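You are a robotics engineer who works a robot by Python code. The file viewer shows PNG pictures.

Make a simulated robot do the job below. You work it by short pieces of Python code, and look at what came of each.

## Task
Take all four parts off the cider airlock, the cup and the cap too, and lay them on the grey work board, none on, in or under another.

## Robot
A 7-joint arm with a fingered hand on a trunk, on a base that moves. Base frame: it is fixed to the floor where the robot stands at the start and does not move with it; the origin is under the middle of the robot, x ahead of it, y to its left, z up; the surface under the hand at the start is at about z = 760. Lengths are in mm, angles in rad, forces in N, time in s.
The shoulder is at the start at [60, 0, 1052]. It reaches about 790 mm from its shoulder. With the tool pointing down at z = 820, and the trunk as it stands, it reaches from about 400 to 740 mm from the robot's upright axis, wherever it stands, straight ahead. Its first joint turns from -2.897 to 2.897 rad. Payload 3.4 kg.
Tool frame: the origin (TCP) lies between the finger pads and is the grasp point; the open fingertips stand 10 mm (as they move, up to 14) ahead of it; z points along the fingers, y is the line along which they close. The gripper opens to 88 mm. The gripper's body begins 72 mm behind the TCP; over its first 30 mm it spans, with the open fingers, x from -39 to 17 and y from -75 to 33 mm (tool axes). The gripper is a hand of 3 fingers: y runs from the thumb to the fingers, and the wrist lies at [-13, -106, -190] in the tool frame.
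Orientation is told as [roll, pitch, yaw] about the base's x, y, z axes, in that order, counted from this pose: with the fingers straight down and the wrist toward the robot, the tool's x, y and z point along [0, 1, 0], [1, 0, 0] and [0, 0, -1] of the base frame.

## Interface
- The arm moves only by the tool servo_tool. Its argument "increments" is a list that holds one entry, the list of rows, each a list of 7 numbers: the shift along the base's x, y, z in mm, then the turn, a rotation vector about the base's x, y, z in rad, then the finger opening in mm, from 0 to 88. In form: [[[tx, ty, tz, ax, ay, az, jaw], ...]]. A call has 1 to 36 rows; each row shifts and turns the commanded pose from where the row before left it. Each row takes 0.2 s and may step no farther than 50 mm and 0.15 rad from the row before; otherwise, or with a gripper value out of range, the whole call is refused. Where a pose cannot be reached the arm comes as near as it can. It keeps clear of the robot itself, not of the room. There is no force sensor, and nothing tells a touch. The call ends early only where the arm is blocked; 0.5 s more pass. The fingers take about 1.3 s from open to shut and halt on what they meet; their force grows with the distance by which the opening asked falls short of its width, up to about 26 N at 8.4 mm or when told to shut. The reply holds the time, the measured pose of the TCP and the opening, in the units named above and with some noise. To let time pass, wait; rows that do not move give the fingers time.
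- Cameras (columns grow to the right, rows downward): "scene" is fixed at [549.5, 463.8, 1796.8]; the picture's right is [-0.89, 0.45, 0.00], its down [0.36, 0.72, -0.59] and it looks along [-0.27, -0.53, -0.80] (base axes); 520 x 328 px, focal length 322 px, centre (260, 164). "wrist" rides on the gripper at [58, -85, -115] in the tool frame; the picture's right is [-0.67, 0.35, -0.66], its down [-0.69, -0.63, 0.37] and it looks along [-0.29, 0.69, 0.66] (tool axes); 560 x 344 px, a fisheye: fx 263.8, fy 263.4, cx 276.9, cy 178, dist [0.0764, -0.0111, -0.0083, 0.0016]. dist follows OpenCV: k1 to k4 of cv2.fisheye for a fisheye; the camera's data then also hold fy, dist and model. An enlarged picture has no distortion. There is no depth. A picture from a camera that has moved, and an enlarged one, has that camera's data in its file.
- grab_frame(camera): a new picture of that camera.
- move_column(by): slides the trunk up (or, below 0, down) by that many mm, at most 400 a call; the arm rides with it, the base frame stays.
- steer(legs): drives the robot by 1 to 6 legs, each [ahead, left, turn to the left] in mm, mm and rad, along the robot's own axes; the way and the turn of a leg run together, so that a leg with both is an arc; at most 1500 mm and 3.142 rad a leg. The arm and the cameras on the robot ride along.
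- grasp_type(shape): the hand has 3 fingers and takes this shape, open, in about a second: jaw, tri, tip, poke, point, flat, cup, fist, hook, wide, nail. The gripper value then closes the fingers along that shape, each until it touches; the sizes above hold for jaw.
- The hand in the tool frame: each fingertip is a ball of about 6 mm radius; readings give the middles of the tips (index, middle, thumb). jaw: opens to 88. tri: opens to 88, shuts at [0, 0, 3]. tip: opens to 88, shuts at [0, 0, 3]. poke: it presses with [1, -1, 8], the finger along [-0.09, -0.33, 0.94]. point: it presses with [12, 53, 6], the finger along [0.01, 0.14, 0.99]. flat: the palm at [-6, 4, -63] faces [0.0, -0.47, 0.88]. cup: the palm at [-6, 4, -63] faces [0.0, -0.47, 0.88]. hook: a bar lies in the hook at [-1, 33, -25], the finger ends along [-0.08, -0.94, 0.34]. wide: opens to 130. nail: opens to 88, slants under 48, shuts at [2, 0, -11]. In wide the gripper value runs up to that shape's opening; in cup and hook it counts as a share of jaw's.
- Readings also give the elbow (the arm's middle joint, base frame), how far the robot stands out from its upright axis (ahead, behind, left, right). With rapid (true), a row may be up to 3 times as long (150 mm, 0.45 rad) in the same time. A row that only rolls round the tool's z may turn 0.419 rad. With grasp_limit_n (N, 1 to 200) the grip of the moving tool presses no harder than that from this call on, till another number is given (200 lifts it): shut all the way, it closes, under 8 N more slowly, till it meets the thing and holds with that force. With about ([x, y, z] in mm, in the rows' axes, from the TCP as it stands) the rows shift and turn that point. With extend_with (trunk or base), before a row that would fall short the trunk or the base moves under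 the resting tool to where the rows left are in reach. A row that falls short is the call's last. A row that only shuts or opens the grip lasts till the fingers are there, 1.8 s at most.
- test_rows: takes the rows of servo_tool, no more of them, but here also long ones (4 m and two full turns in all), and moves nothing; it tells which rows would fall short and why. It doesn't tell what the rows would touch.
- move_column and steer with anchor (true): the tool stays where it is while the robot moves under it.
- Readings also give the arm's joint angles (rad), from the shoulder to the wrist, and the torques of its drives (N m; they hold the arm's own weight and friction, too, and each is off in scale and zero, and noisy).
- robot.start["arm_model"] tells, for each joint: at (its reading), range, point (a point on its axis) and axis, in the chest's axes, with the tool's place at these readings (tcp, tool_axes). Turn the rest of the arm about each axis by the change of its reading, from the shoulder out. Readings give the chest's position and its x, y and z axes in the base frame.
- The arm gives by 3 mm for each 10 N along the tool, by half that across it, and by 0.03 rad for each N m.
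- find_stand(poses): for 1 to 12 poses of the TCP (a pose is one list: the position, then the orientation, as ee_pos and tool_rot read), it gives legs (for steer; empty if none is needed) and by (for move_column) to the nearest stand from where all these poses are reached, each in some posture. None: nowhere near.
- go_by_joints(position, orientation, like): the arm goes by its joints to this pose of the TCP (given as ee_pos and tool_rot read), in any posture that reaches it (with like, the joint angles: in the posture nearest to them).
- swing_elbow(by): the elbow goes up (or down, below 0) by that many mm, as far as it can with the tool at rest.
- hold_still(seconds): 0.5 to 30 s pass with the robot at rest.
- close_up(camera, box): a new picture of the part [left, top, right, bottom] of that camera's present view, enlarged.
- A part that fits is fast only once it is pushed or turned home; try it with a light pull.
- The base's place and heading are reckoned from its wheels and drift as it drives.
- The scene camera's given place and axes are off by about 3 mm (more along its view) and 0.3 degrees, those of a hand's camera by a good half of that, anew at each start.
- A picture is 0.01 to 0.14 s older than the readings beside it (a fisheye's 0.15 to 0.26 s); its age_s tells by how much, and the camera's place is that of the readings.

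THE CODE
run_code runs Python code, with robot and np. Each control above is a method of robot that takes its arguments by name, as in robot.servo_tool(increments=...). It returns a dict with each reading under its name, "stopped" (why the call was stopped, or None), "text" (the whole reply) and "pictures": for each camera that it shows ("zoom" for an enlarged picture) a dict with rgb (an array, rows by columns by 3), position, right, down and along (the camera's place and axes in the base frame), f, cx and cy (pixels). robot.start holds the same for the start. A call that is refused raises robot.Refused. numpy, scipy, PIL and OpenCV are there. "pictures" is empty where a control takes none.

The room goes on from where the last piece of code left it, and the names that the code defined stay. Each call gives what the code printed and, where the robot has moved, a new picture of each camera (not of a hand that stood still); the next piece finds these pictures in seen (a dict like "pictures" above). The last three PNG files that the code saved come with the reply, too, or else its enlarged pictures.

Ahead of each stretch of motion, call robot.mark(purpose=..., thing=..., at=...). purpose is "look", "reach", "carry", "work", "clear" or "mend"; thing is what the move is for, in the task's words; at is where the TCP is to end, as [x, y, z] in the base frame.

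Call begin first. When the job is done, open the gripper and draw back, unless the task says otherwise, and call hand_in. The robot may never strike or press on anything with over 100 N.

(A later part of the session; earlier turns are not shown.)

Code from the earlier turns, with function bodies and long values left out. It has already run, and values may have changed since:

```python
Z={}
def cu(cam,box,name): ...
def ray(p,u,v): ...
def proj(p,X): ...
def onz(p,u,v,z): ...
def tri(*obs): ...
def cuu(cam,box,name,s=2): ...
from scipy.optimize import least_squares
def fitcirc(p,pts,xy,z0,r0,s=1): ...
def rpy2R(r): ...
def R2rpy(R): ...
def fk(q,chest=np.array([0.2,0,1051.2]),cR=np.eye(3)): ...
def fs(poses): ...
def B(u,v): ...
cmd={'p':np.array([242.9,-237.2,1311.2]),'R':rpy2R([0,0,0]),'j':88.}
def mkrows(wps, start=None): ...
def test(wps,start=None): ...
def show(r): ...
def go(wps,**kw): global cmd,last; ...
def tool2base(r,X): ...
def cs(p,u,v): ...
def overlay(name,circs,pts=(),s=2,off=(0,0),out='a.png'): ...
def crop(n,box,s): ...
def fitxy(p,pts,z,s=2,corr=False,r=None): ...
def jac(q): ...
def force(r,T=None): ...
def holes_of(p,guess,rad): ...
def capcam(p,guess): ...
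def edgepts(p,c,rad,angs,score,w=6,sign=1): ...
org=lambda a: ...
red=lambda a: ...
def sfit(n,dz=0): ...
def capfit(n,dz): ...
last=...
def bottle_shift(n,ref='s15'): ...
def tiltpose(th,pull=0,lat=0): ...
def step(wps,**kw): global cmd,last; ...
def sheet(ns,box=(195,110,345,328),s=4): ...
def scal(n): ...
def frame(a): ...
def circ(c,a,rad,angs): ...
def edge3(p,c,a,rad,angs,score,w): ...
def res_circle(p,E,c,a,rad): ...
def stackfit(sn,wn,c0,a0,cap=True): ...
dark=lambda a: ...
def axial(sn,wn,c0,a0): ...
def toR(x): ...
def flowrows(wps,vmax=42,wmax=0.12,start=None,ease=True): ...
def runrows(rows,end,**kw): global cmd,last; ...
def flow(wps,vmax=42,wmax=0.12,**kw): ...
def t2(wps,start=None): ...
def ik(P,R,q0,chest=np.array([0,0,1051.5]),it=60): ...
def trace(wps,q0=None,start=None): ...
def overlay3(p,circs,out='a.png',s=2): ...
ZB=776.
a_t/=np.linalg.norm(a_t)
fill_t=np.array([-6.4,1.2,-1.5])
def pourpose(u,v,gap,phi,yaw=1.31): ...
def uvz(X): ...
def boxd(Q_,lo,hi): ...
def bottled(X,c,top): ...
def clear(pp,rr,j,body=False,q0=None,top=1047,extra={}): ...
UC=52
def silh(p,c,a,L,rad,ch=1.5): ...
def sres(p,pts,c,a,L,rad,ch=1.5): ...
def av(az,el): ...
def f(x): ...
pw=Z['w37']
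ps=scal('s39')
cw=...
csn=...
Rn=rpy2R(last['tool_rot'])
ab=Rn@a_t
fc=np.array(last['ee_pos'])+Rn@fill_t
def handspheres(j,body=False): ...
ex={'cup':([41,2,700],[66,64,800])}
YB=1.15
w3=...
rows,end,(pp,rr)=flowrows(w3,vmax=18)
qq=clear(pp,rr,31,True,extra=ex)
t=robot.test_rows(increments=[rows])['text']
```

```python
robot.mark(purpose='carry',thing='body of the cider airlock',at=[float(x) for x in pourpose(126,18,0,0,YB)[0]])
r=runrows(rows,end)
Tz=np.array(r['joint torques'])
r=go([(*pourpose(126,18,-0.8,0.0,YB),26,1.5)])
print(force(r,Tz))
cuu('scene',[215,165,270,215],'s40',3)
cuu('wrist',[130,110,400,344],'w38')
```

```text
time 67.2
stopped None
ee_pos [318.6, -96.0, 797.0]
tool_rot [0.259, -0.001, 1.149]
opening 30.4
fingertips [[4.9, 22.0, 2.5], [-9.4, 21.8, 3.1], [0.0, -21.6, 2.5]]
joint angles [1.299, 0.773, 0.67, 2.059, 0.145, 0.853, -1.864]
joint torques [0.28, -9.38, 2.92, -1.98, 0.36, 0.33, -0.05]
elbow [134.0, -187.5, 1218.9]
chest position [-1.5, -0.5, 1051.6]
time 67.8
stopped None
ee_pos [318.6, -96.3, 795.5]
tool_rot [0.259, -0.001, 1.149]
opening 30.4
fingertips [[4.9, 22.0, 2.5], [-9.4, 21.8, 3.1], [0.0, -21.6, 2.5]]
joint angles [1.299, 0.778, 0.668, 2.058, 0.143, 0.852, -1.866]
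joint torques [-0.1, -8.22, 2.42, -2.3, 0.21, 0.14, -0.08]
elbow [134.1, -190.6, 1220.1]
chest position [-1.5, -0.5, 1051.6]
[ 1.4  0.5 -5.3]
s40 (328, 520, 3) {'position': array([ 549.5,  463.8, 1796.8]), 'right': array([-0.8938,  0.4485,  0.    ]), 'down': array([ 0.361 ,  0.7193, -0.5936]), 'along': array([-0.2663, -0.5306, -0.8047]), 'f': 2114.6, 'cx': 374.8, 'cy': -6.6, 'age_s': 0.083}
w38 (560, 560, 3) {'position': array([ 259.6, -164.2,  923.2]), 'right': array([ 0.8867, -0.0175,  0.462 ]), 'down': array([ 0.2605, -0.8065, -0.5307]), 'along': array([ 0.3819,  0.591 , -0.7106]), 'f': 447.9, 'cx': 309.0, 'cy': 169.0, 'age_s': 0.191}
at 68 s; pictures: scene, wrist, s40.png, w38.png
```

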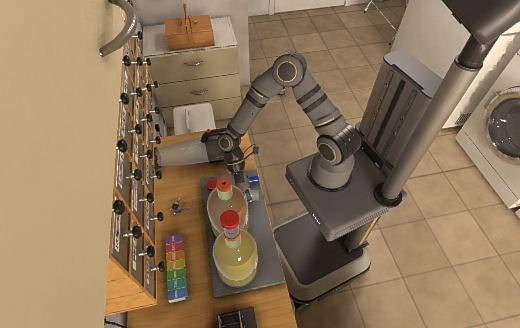

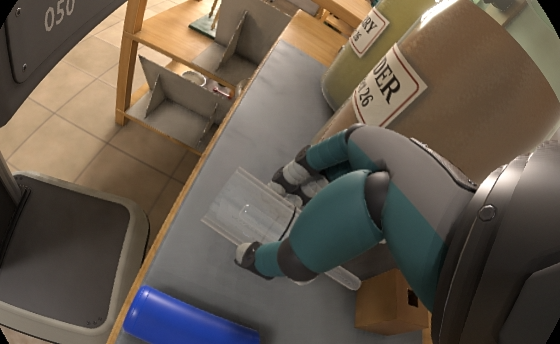

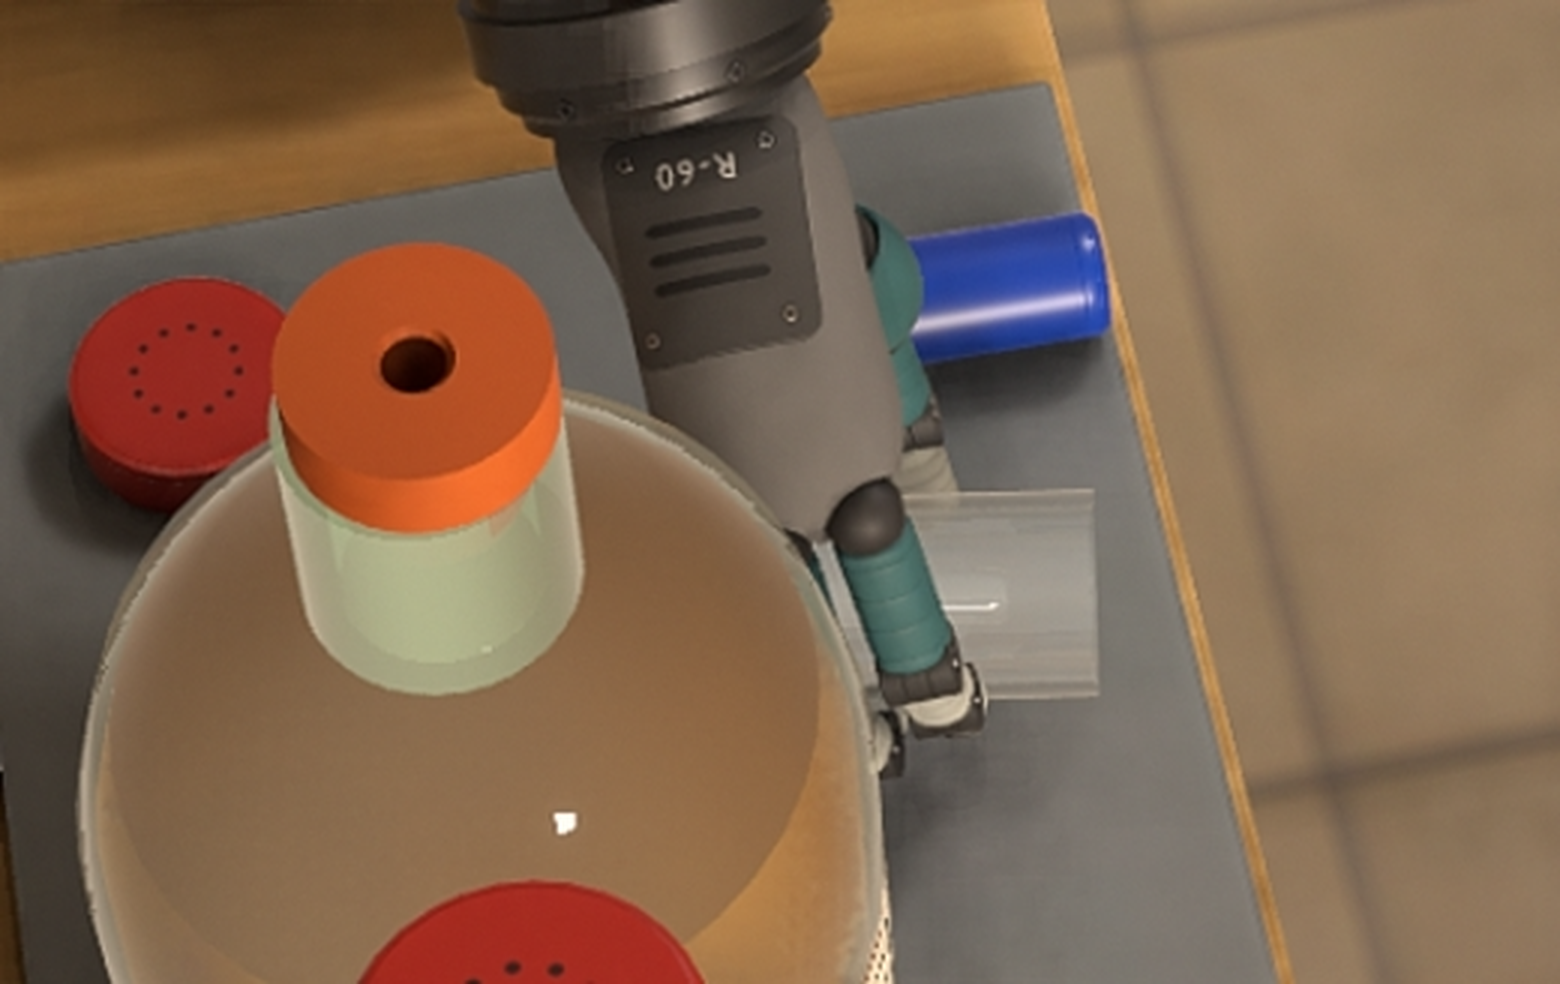

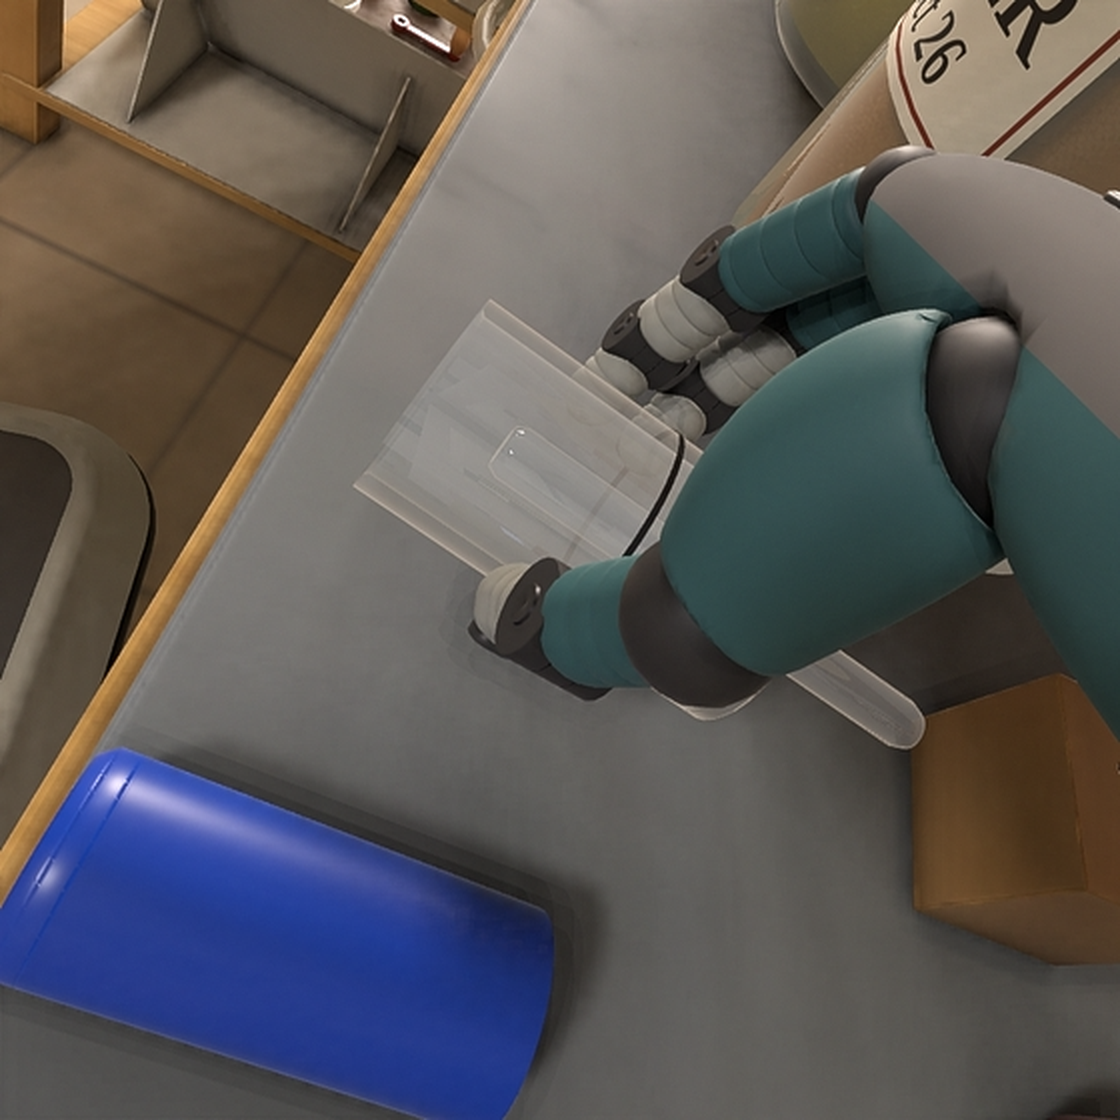

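```python
pw=Z['w38'];cw=np.array([(0,900),(50,825),(100,760),(122,747),(300,812),(540,905),(555,950),(545,1040),(507,1118),(200,1050),(20,988)])/2
q=least_squares(lambda x:sres(pw,cw,np.array([x[0],x[1],ZB+12.]),av(x[2],0),60.5,12),[*B(52,63),np.radians(165)],x_scale=[1,1,.02])
cc=np.array([*q.x[:2],788]);ca=av(q.x[2],0);print(np.abs(q.fun).max().round(1),uvz(cc).round(1),uvz(cc+60.5*ca).round(1),np.degrees(q.x[2]))
Pb,Rbb=pourpose(126,18,0.3,0,YB)
robot.mark(purpose='clear',thing='body of the cider airlock',at=[float(x) for x in Pb+[0,0,38]])
r=go([(Pb,Rbb,34),(None,None,39),(None,None,44),(None,None,49),(None,None,49),(Pb+[0,0,14],None,49,7),(Pb+[0,0,38],None,49,12)])
cuu('wrist',[100,130,380,344],'w39')
```

```text
1.2 [[ 51.6  63.  788. ]] [[ 52.8   2.5 788. ]] 164.27933714859338
time 70.9
stopped None
ee_pos [319.2, -97.4, 833.0]
tool_rot [0.258, 0.001, 1.149]
opening 48.6
fingertips [[4.8, 29.6, 3.7], [-9.1, 30.2, 3.0], [-0.2, -30.8, 2.2]]
joint angles [1.344, 0.658, 0.731, 2.082, 0.192, 0.937, -1.848]
joint torques [0.23, -8.22, 2.63, -2.28, 0.4, 0.4, -0.05]
elbow [121.9, -167.3, 1241.7]
chest position [-1.5, -0.4, 1051.6]
w39 (560, 560, 3) {'position': array([ 259.6, -163.6,  960.1]), 'right': array([ 0.8866, -0.0169,  0.4622]), 'down': array([ 0.2604, -0.8078, -0.5289]), 'along': array([ 0.3823,  0.5893, -0.7118]), 'f': 419.4, 'cx': 367.4, 'cy': 150.9, 'age_s': 0.18}
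at 71 s; pictures: scene, wrist, w39.png
```

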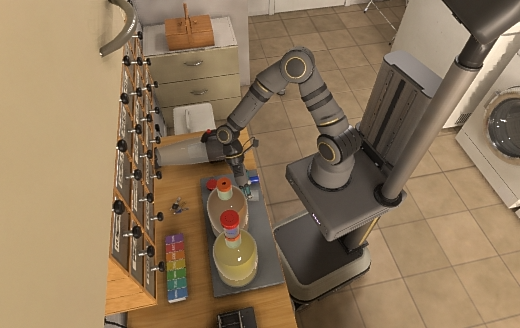

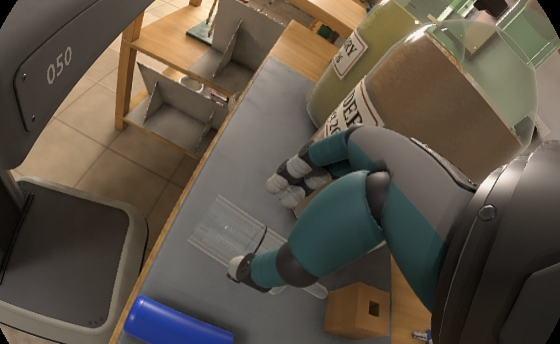

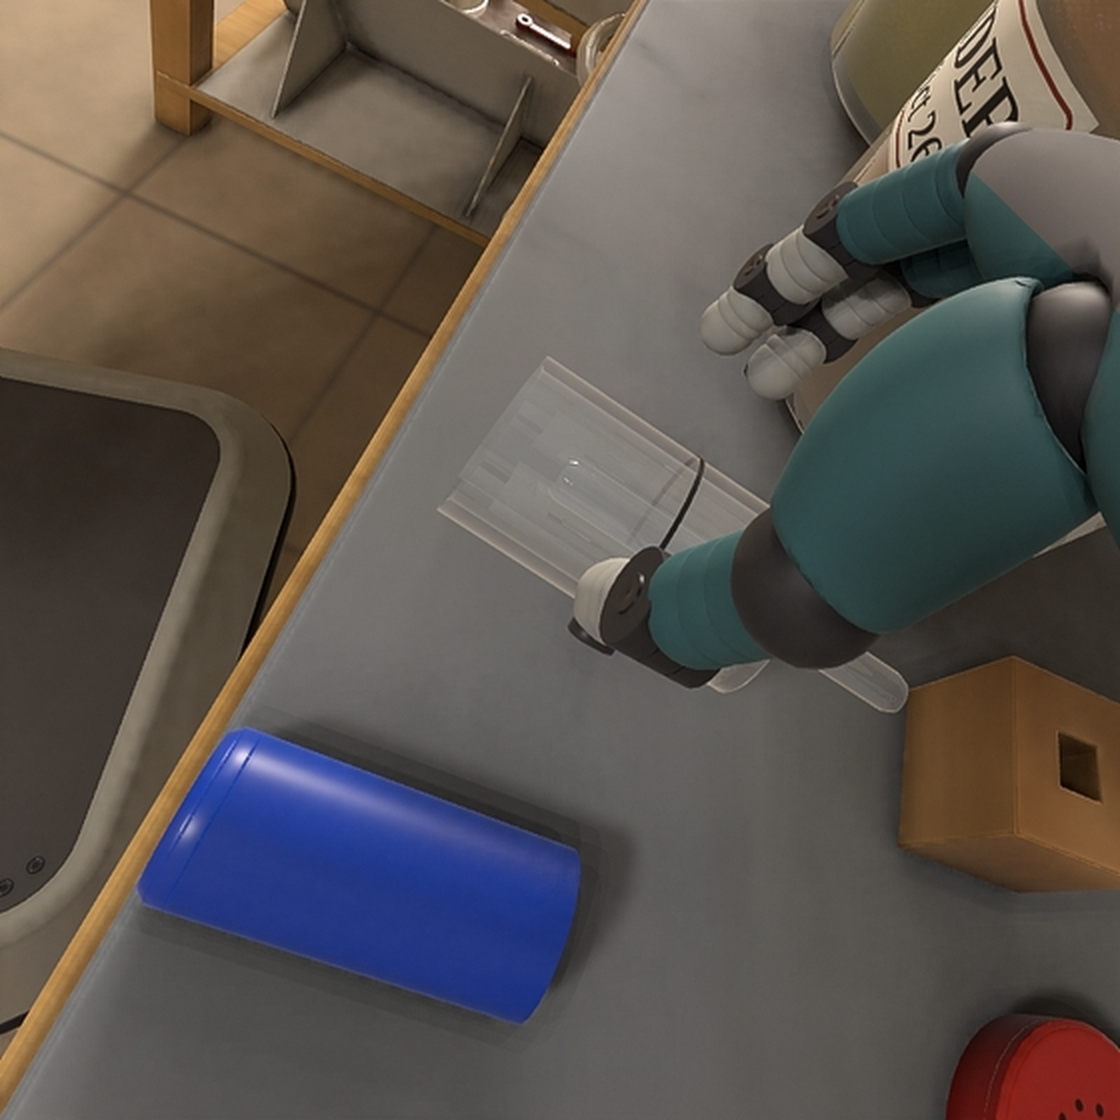

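```python
pw=Z['w39']
cw=np.array([(138,892),(165,825),(205,765),(240,729),(400,782),(570,848),(580,880),(565,950),(523,1022),(330,965),(145,903)])/2
q=least_squares(lambda x:sres(pw,cw,np.array([x[0],x[1],ZB+12.]),av(x[2],0),60.5,12),[*B(52,63),np.radians(165)],x_scale=[1,1,.02])
cc=np.array([*q.x[:2],788]);ca=av(q.x[2],0);print(np.abs(q.fun).max().round(1),uvz(cc).round(1),uvz(cc+60.5*ca).round(1),np.degrees(q.x[2]))
bw=np.array([(546,356),(620,408),(700,459),(765,505),(438,511),(500,550),(570,594),(490,420)])/2
q=least_squares(lambda x:sres(pw,bw,np.array([x[0],x[1],ZB+19.3]),av(x[2],0),70,19.3,0.01),[*B(115,87),np.radians(156)],x_scale=[1,1,.02])
bc=np.array([*q.x[:2],795.3]);ba=av(q.x[2],0);print(np.abs(q.fun).max().round(1),uvz(bc).round(1),uvz(bc+70*ba).round(1),np.degrees(q.x[2]))
def bodyclear(pp,rr,j):
    S_=handspheres(j);C_=np.array([s[0] for s in S_],float);rad=np.array([s[1] for s in S_]);m=1e9
    for p,R in zip(pp,rr):
        X=p+C_@R.T-bc;s=X@ba;r_=np.linalg.norm(X-np.outer(s,ba),axis=1)
        d1=np.hypot(np.maximum(r_-19.3,0),np.maximum(0,np.maximum(-s,s-70)));d2=np.hypot(np.maximum(r_-5,0),np.maximum(0,np.maximum(-s-40,s)))
        m=min(m,(np.minimum(d1,d2)-rad).min())
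    return round(m,1)
YC=1.30;gc=[0.05,0,YC]
Gc=np.array([*B(51.5,27),791.0]);Gc2=np.array([*B(48,51),791.0])
w4=[([*B(80,36),836],[0.15,0,1.22],42),(Gc+[0,0,30],gc,38),(Gc,gc,38)]
rows,end,(pp,rr)=flowrows(w4,vmax=20);clear(pp,rr,38);print(bodyclear(pp,rr,38),bodyclear([Gc2,Gc2+[0,0,15],Gc2+[0,0,30]],[rr[-1]]*3,38))
print(robot.test_rows(increments=[rows])['text'])
```

```text
1.3 [[ 51.8  61.5 788. ]] [[ 53.1   1.  788. ]] 164.17911171067408
0.6 [[116.6  85.4 795.3]] [[128.7  16.5 795.3]] 155.3135520965049
{'cab': (149, 0, 18), 'vac': (29, 8, 18), 'cider': (8, 0, 6), 'perry': (141, 0, 6), 'block': (70, 0, 4), 'board': (5, 8, 1), 'cap': (107, 8, 6)} [ 1.53  0.75  0.68  2.1   0.06  0.86 -2.23]
8.3 7.7
every row is in reach
fingertips at the last pose, as now bent (base frame): [[282.0, -127.0, 787.0], [296.0, -130.0, 787.0], [271.0, -187.0, 787.0]]
at 71 s; pictures: scene, wrist
```

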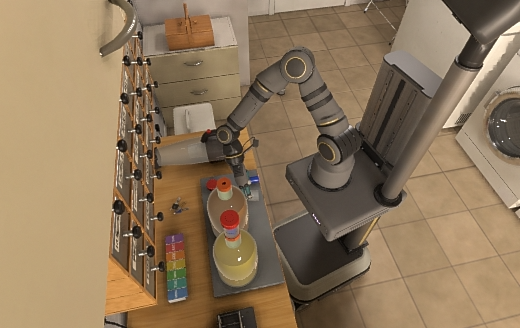

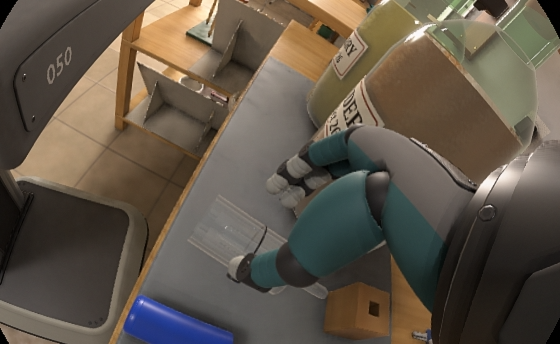

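```python
robot.mark(purpose='reach',thing='cup of the cider airlock',at=[float(x) for x in Gc])
rows2,end2=mkrows([(None,None,10),(None,None,10)],end)
r=runrows(rows+rows2,end2,grasp_limit_n=6)
cuu('wrist',[170,130,350,300],'w40')
```

```text
time 74.1
stopped None
ee_pos [277.8, -158.6, 791.7]
tool_rot [0.054, -0.005, 1.302]
opening 18.0
fingertips [[4.9, 13.2, 3.8], [-9.4, 15.3, 4.0], [0.5, -18.1, 1.8]]
joint angles [1.525, 0.747, 0.674, 2.089, 0.061, 0.876, -2.227]
joint torques [0.13, -8.55, 2.56, -2.07, 0.29, 0.33, -0.02]
elbow [89.4, -193.5, 1224.0]
chest position [-1.6, -0.6, 1051.6]
w40 (560, 560, 3) {'position': array([ 205. , -227.8,  911.6]), 'right': array([0.7688, 0.1467, 0.6224]), 'down': array([ 0.4759, -0.7814, -0.4037]), 'along': array([ 0.4272,  0.6066, -0.6705]), 'f': 746.1, 'cx': 335.8, 'cy': 159.5, 'age_s': 0.169}
at 74 s; pictures: scene, wrist, w40.png
```

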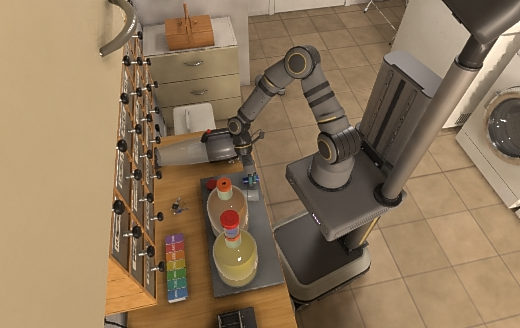

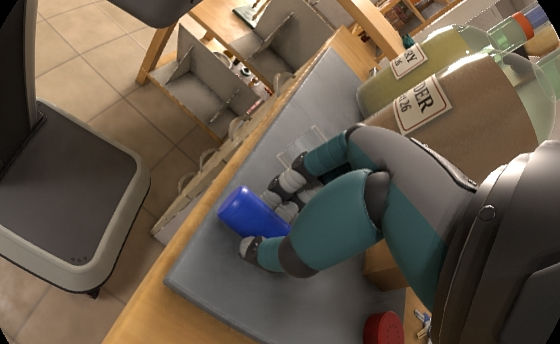

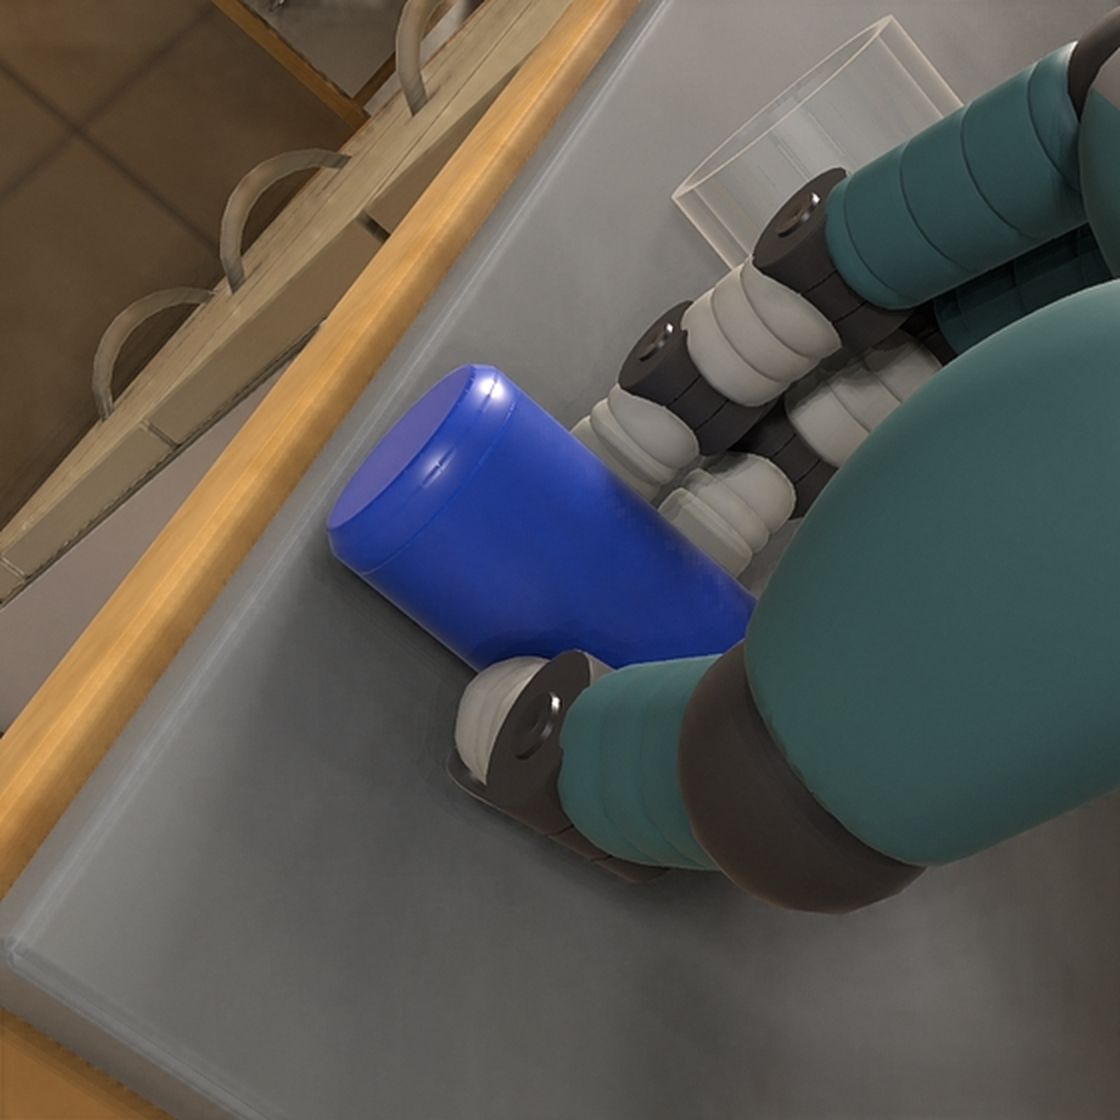

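```python
Gc2=np.array([*B(49,55),791.0]);print(bodyclear([Gc2,Gc2+[0,0,15],Gc2+[0,0,30]],[cmd['R']]*3,36))
robot.mark(purpose='carry',thing='cup of the cider airlock',at=[float(x) for x in Gc2])
r=flow([(Gc+(Gc2-Gc)*0.15+[0,0,5],None,10),(Gc+(Gc2-Gc)*0.85+[0,0,5],None,10),(Gc2,None,10)],vmax=9)
robot.mark(purpose='clear',thing='cup of the cider airlock',at=[float(x) for x in Gc2+[0,0,35]])
r=go([(None,None,22),(None,None,28),(None,None,35),(None,None,35),(Gc2+[0,0,14],None,36,7),(Gc2+[0,0,35],None,40,21)])
cuu('scene',[215,160,270,210],'s41',3)
gb=[-0.1,0,1.2];Gb=np.array([424.5,-25.0,1043.5])
w5=[([*B(60,70),930],[0,0,1.28],50),([*B(120,100),1050],[-0.05,0,1.24],62),([412,-45,1085],gb,62),(Gb+[0,0,32],gb,62)]
rows5,end5,(pp,rr)=flowrows(w5);qq=clear(pp,rr,62);print(robot.test_rows(increments=[rows5])['text'])
for (u_,v_) in((210,36),(220,38),(230,38)):
    Pz=np.array([*B(u_,v_),806.5])
    w6=[(Gb+[0,0,40],gb,30),([*B(u_,70),1075],gb,30),([*B(u_,v_-6),980],gb,30),([*B(u_,v_),860],gb,30),(Pz,gb,30)]
    rows6,end6,(pp,rr)=flowrows(w6,start=end5);clear(pp,rr,40,q0=qq,top=1033);print(bodyclear(pp,rr,56),t2(w5+w6))
```

```text
6.8
time 75.9
stopped None
ee_pos [305.3, -166.7, 791.5]
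tool_rot [0.054, -0.005, 1.302]
opening 17.6
fingertips [[5.6, 13.0, 2.9], [-9.6, 13.9, 2.7], [-0.6, -16.2, 1.6]]
joint angles [1.452, 0.801, 0.667, 1.983, 0.056, 0.906, -2.178]
joint torques [-0.15, -8.64, 2.81, -2.47, 0.29, 0.11, -0.06]
elbow [106.4, -203.0, 1214.0]
chest position [-1.7, -0.6, 1051.6]
time 79.1
stopped None
ee_pos [304.5, -167.3, 825.2]
tool_rot [0.049, -0.004, 1.301]
opening 38.4
fingertips [[5.0, 26.5, 4.2], [-9.3, 25.7, 4.2], [0.2, -25.9, 2.5]]
joint angles [1.497, 0.693, 0.721, 2.014, 0.101, 0.976, -2.171]
joint torques [0.44, -8.79, 2.8, -2.49, 0.41, 0.25, -0.06]
elbow [97.3, -185.2, 1233.8]
chest position [-1.5, -0.7, 1051.6]
s41 (328, 520, 3) {'position': array([ 549.5,  463.8, 1796.8]), 'right': array([-0.8938,  0.4485,  0.    ]), 'down': array([ 0.361 ,  0.7193, -0.5936]), 'along': array([-0.2663, -0.5306, -0.8047]), 'f': 2114.6, 'cx': 374.8, 'cy': 26.2, 'age_s': 0.086}
{'cab': (108, 11, 18), 'vac': (56, 0, 17), 'cider': (18, 8, 1), 'perry': (69, 11, 5), 'block': (63, 0, 4), 'board': (40, 0, 1), 'cap': (90, 0, 1)} [ 1.59 -0.02  1.22  1.84  0.7   1.29 -1.8 ]
every row is in reach
fingertips at the last pose, as now bent (base frame): [[430.0, 1.0, 1071.0], [443.0, -4.0, 1072.0], [416.0, -49.0, 1072.0]]
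{'cab': (108, 0, 18), 'vac': (170, 11, 18), 'cider': (13, 9, 12), 'perry': (66, 11, 6), 'block': (113, 11, 11), 'board': (20, 11, 0), 'cap': (163, 11, 9)} [ 1.44  0.63  0.98  2.49  0.44  0.32 -2.2 ]
23.9 every row is in reach
{'cab': (108, 0, 18), 'vac': (179, 11, 18), 'cider': (10, 11, 13), 'perry': (57, 11, 6), 'block': (116, 11, 11), 'board': (20, 11, 0), 'cap': (169, 11, 9)} [ 1.41  0.65  1.    2.49  0.41  0.29 -2.15]
33.9 every row is in reach
{'cab': (108, 0, 18), 'vac': (188, 11, 18), 'cider': (8, 9, 13), 'perry': (49, 11, 6), 'block': (121, 11, 11), 'board': (20, 11, 0), 'cap': (176, 11, 9)} [ 1.39  0.67  1.02  2.5   0.38  0.26 -2.09]
42.9 every row is in reach
at 79 s; pictures: scene, wrist, s41.png
```

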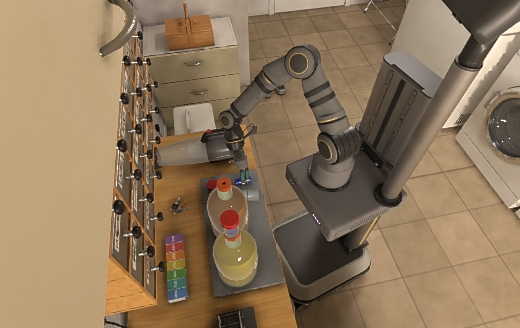

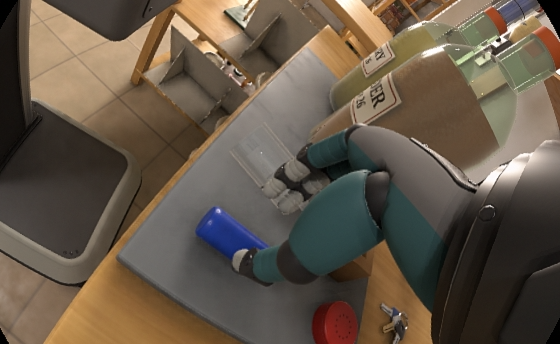

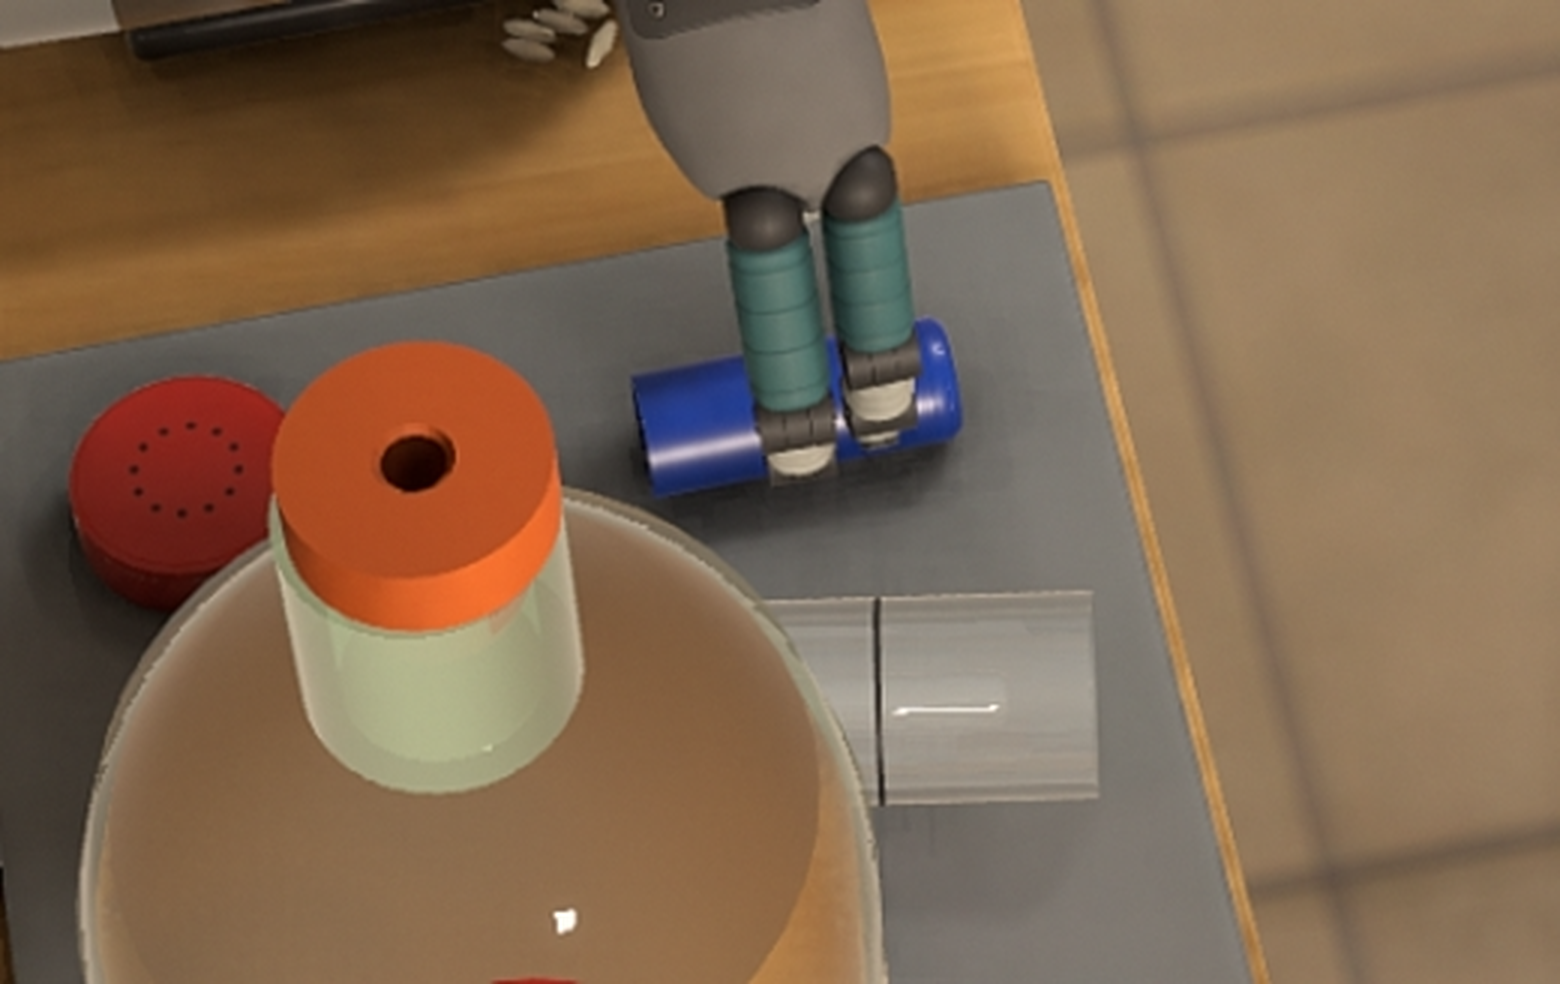

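```python
gb=[-0.08,0,1.3];Rbg=rpy2R(gb)
w5=[([*B(62,70),930],[0,0,1.3],50),([*B(118,98),1052],[-0.05,0,1.3],62),([412,-48,1084],gb,62),(Gb+[0,0,30],gb,62)]
rows5,end5,(pp,rr)=flowrows(w5);qq=clear(pp,rr,62)
t=robot.test_rows(increments=[rows5])['text'];print(t)
if t.startswith('every'):
    robot.mark(purpose='reach',thing='bung of the cider airlock',at=[float(x) for x in Gb])
    r=runrows(rows5,end5)
    cuu('wrist',[160,180,300,310],'w41')
    cu('scene',[190,130,255,200],'s42')
```

```text
{'cab': (94, 11, 18), 'vac': (56, 0, 17), 'cider': (20, 8, 1), 'perry': (70, 11, 5), 'block': (63, 0, 4), 'board': (40, 0, 1), 'cap': (90, 0, 1)} [ 1.49  0.12  1.19  1.78  0.56  1.3  -1.77]
every row is in reach
fingertips at the last pose, as now bent (base frame): [[427.0, 1.0, 1069.0], [441.0, -2.0, 1070.0], [418.0, -50.0, 1070.0]]
time 81.8
stopped None
ee_pos [422.7, -24.1, 1075.1]
tool_rot [-0.079, -0.001, 1.298]
opening 63.6
fingertips [[5.1, 35.9, 4.0], [-9.9, 37.5, 3.9], [0.3, -37.7, 3.0]]
joint angles [1.422, 0.105, 1.121, 1.777, 0.576, 1.314, -1.778]
joint torques [0.6, -3.94, 0.73, -4.58, 0.54, 0.03, -0.04]
elbow [95.7, -36.9, 1309.5]
chest position [-1.4, -0.2, 1051.6]
w41 (560, 560, 3) {'position': array([ 335.9,  -88. , 1185.7]), 'right': array([0.6871, 0.1668, 0.7072]), 'down': array([ 0.5144, -0.7991, -0.3112]), 'along': array([ 0.5132,  0.5776, -0.6349]), 'f': 937.7, 'cx': 471.5, 'cy': 9.4, 'age_s': 0.199}
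s42 (328, 520, 3) {'position': array([ 549.5,  463.8, 1796.8]), 'right': array([-0.8938,  0.4485,  0.    ]), 'down': array([ 0.361 ,  0.7193, -0.5936]), 'along': array([-0.2663, -0.5306, -0.8047]), 'f': 1510.4, 'cx': 435.7, 'cy': 159.3, 'age_s': 0.091}
at 82 s; pictures: scene, wrist, w41.png, s42.png
```

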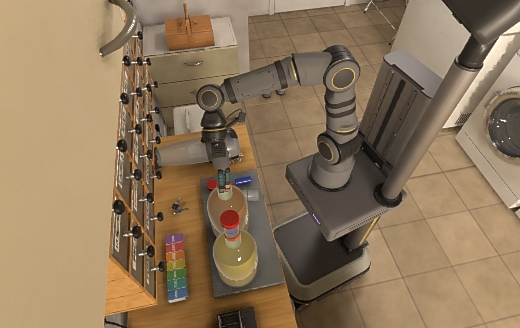

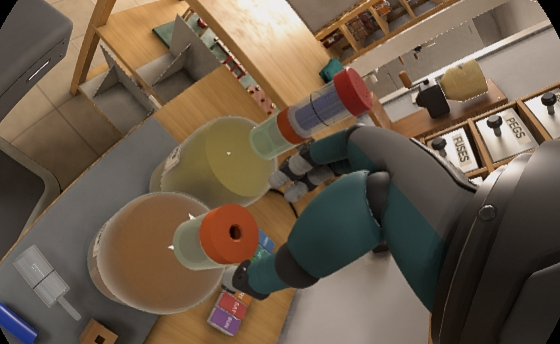

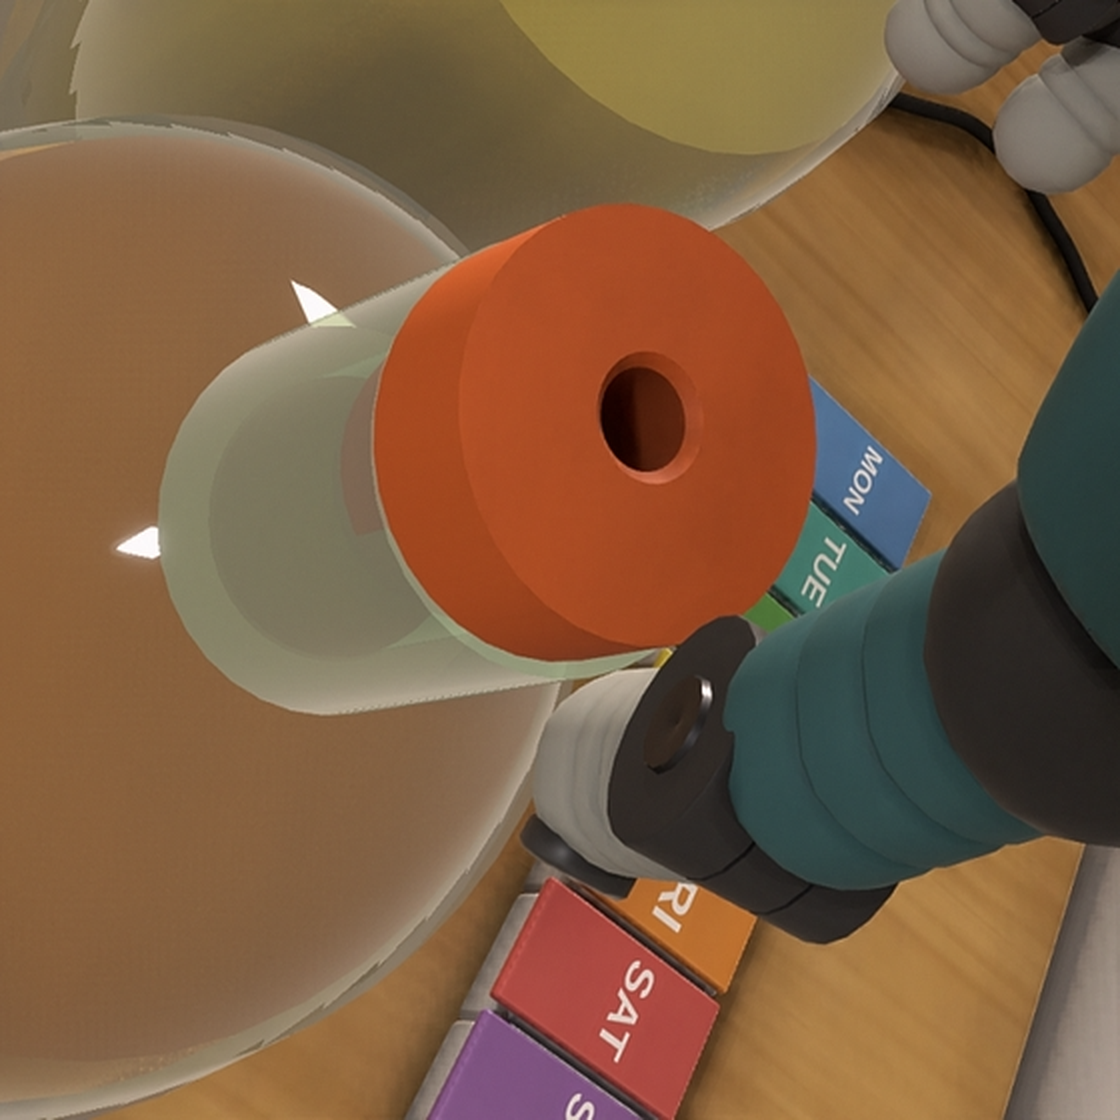

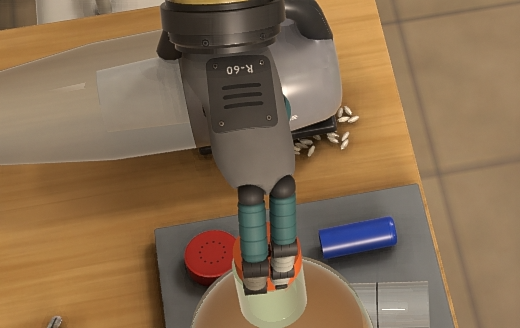

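```python
tp=[(460,410),(475,320),(530,240),(620,204),(700,225),(770,300),(810,400),(808,490),(770,585),(660,645),(580,625),(500,545)]
for z in(1044,1046,1048): print(z,fitxy(Z['w41'],tp,z))
print(tri((Z['w41'],651/2,418/2),cs(Z['s41'],416/3,457/3)))
cb=fitxy(Z['w41'],tp,1046)[0][:2]
Gb=np.array([cb[0],cb[1],1043.5])+0.8*Rbg[:,0]-0.8*Rbg[:,1];print(Gb)
if np.linalg.norm(Gb[:2]-[424.5,-25])<4:
    r=go([(Gb+[0,0,8],None,58,12),(Gb,None,54,8),(None,None,26),(None,None,26)],grasp_limit_n=8)
    cuu('wrist',[170,150,330,300],'w42')
```

```text
1044 (array([425.9, -21.2,  20.2]), np.float64(0.3))
1046 (array([424.6, -22.2,  19.9]), np.float64(0.3))
1048 (array([423.3, -23.1,  19.6]), np.float64(0.29))
(array([ 424.3,  -23.6, 1047.9]), [0.9, 0.9])
[ 423.61761978  -22.75753192 1043.43606824]
time 83.9
stopped None
ee_pos [422.5, -22.8, 1043.9]
tool_rot [-0.081, -0.001, 1.298]
opening 34.0
fingertips [[4.7, 21.4, 3.2], [-9.9, 21.2, 3.8], [-0.1, -25.5, 1.9]]
joint angles [1.442, 0.161, 1.168, 1.857, 0.539, 1.206, -1.799]
joint torques [-0.23, -3.73, 1.34, -4.77, 0.75, 0.14, -0.02]
elbow [97.7, -51.0, 1305.2]
chest position [-1.4, -0.3, 1051.9]
w42 (560, 560, 3) {'position': array([ 336.7,  -86.1, 1154.2]), 'right': array([0.686 , 0.1688, 0.7078]), 'down': array([ 0.5174, -0.7971, -0.3113]), 'along': array([ 0.5117,  0.5797, -0.6341]), 'f': 840.6, 'cx': 378.4, 'cy': 110.3, 'age_s': 0.186}
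at 84 s; pictures: scene, wrist, w42.png
```

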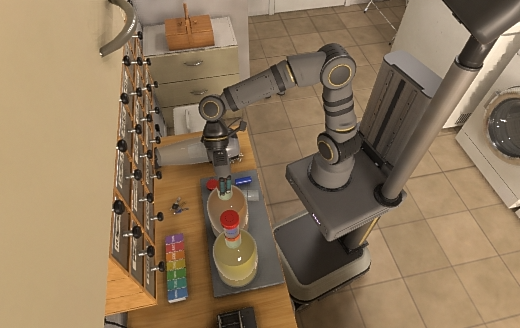

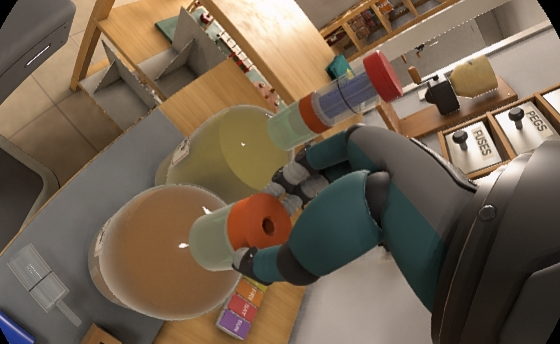

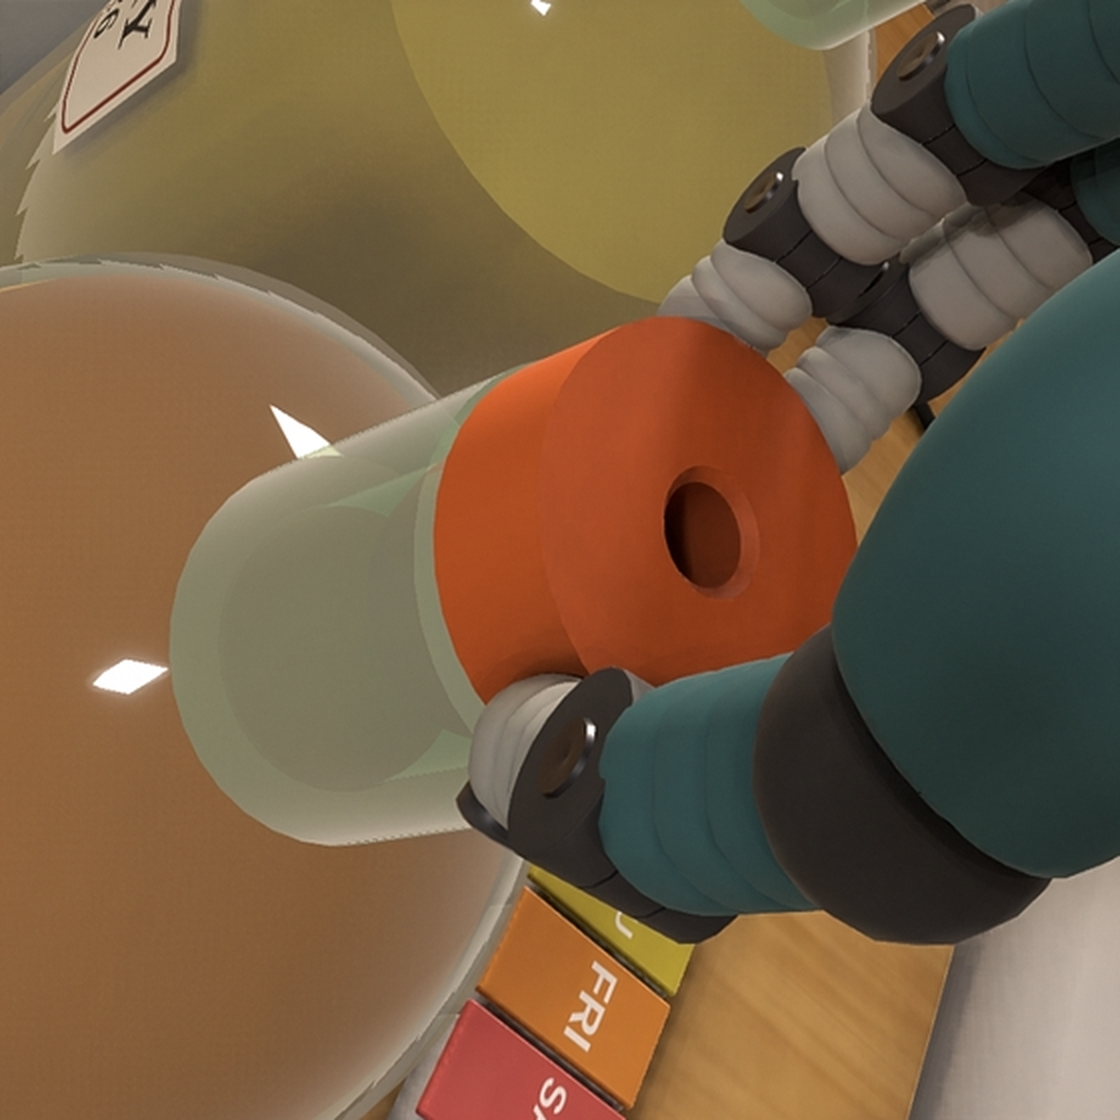

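```python
Pz=np.array([*B(205,35),806.5])
rowsA,endA=mkrows([(Gb+[0,0,8],None,26,4),(Gb+[0,0,32],None,26,12)])
w6=[([*B(214,112),1084],gb,26),([*B(208,58),1066],gb,26),([*B(205,30),985],gb,26),([*B(205,33),870],gb,26),(Pz+[0,0,6],gb,26)]
rows6,end6,(pp,rr)=flowrows(w6,start=endA,vmax=38);clear(pp,rr,34,top=1033)
print('bung to bottle',(bottled(pp-[0,0,10],np.array([425.6,-24.8]),1033)-24).round())
t=robot.test_rows(increments=[rowsA+rows6])['text'];print(t)
if t.startswith('every'):
    robot.mark(purpose='carry',thing='bung of the cider airlock',at=[float(x) for x in Pz])
    r=runrows(rowsA+rows6,end6)
    cuu('wrist',[170,150,330,300],'w43')
    cuu('scene',[220,180,275,230],'s43',3)
```

```text
{'cab': (95, 0, 18), 'vac': (166, 11, 18), 'cider': (13, 11, 13), 'perry': (73, 11, 6), 'block': (110, 11, 11), 'board': (26, 11, 0), 'cap': (161, 11, 9)} [ 1.4   0.6   0.95  2.44  0.4   0.45 -2.21]
bung to bottle [ 8. 15. 19. 35. 42. 25. 17. 16. 15. 13. 12. 12.]
every row is in reach
fingertips at the last pose, as now bent (base frame): [[327.0, 11.0, 809.0], [342.0, 7.0, 810.0], [320.0, -35.0, 810.0]]
time 87.5
stopped None
ee_pos [324.4, -9.2, 812.2]
tool_rot [-0.081, -0.001, 1.298]
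opening 31.9
fingertips [[5.0, 19.9, 3.0], [-9.9, 21.2, 3.8], [-0.4, -24.5, 3.4]]
joint angles [1.325, 0.557, 0.88, 2.44, 0.52, 0.471, -2.311]
joint torques [0.51, -5.69, 2.46, -1.79, 0.32, 0.25, -0.05]
elbow [122.2, -143.9, 1262.0]
chest position [-1.5, -0.2, 1052.0]
w43 (560, 560, 3) {'position': array([238.7, -73.4, 923. ]), 'right': array([0.6864, 0.1682, 0.7076]), 'down': array([ 0.5162, -0.7979, -0.311 ]), 'along': array([ 0.5123,  0.5788, -0.6345]), 'f': 840.6, 'cx': 378.4, 'cy': 110.3, 'age_s': 0.175}
s43 (328, 520, 3) {'position': array([ 549.5,  463.8, 1796.8]), 'right': array([-0.8938,  0.4485,  0.    ]), 'down': array([ 0.361 ,  0.7193, -0.5936]), 'along': array([-0.2663, -0.5306, -0.8047]), 'f': 2114.6, 'cx': 342.0, 'cy': -105.0, 'age_s': 0.068}
at 87 s; pictures: scene, wrist, w43.png, s43.png
```

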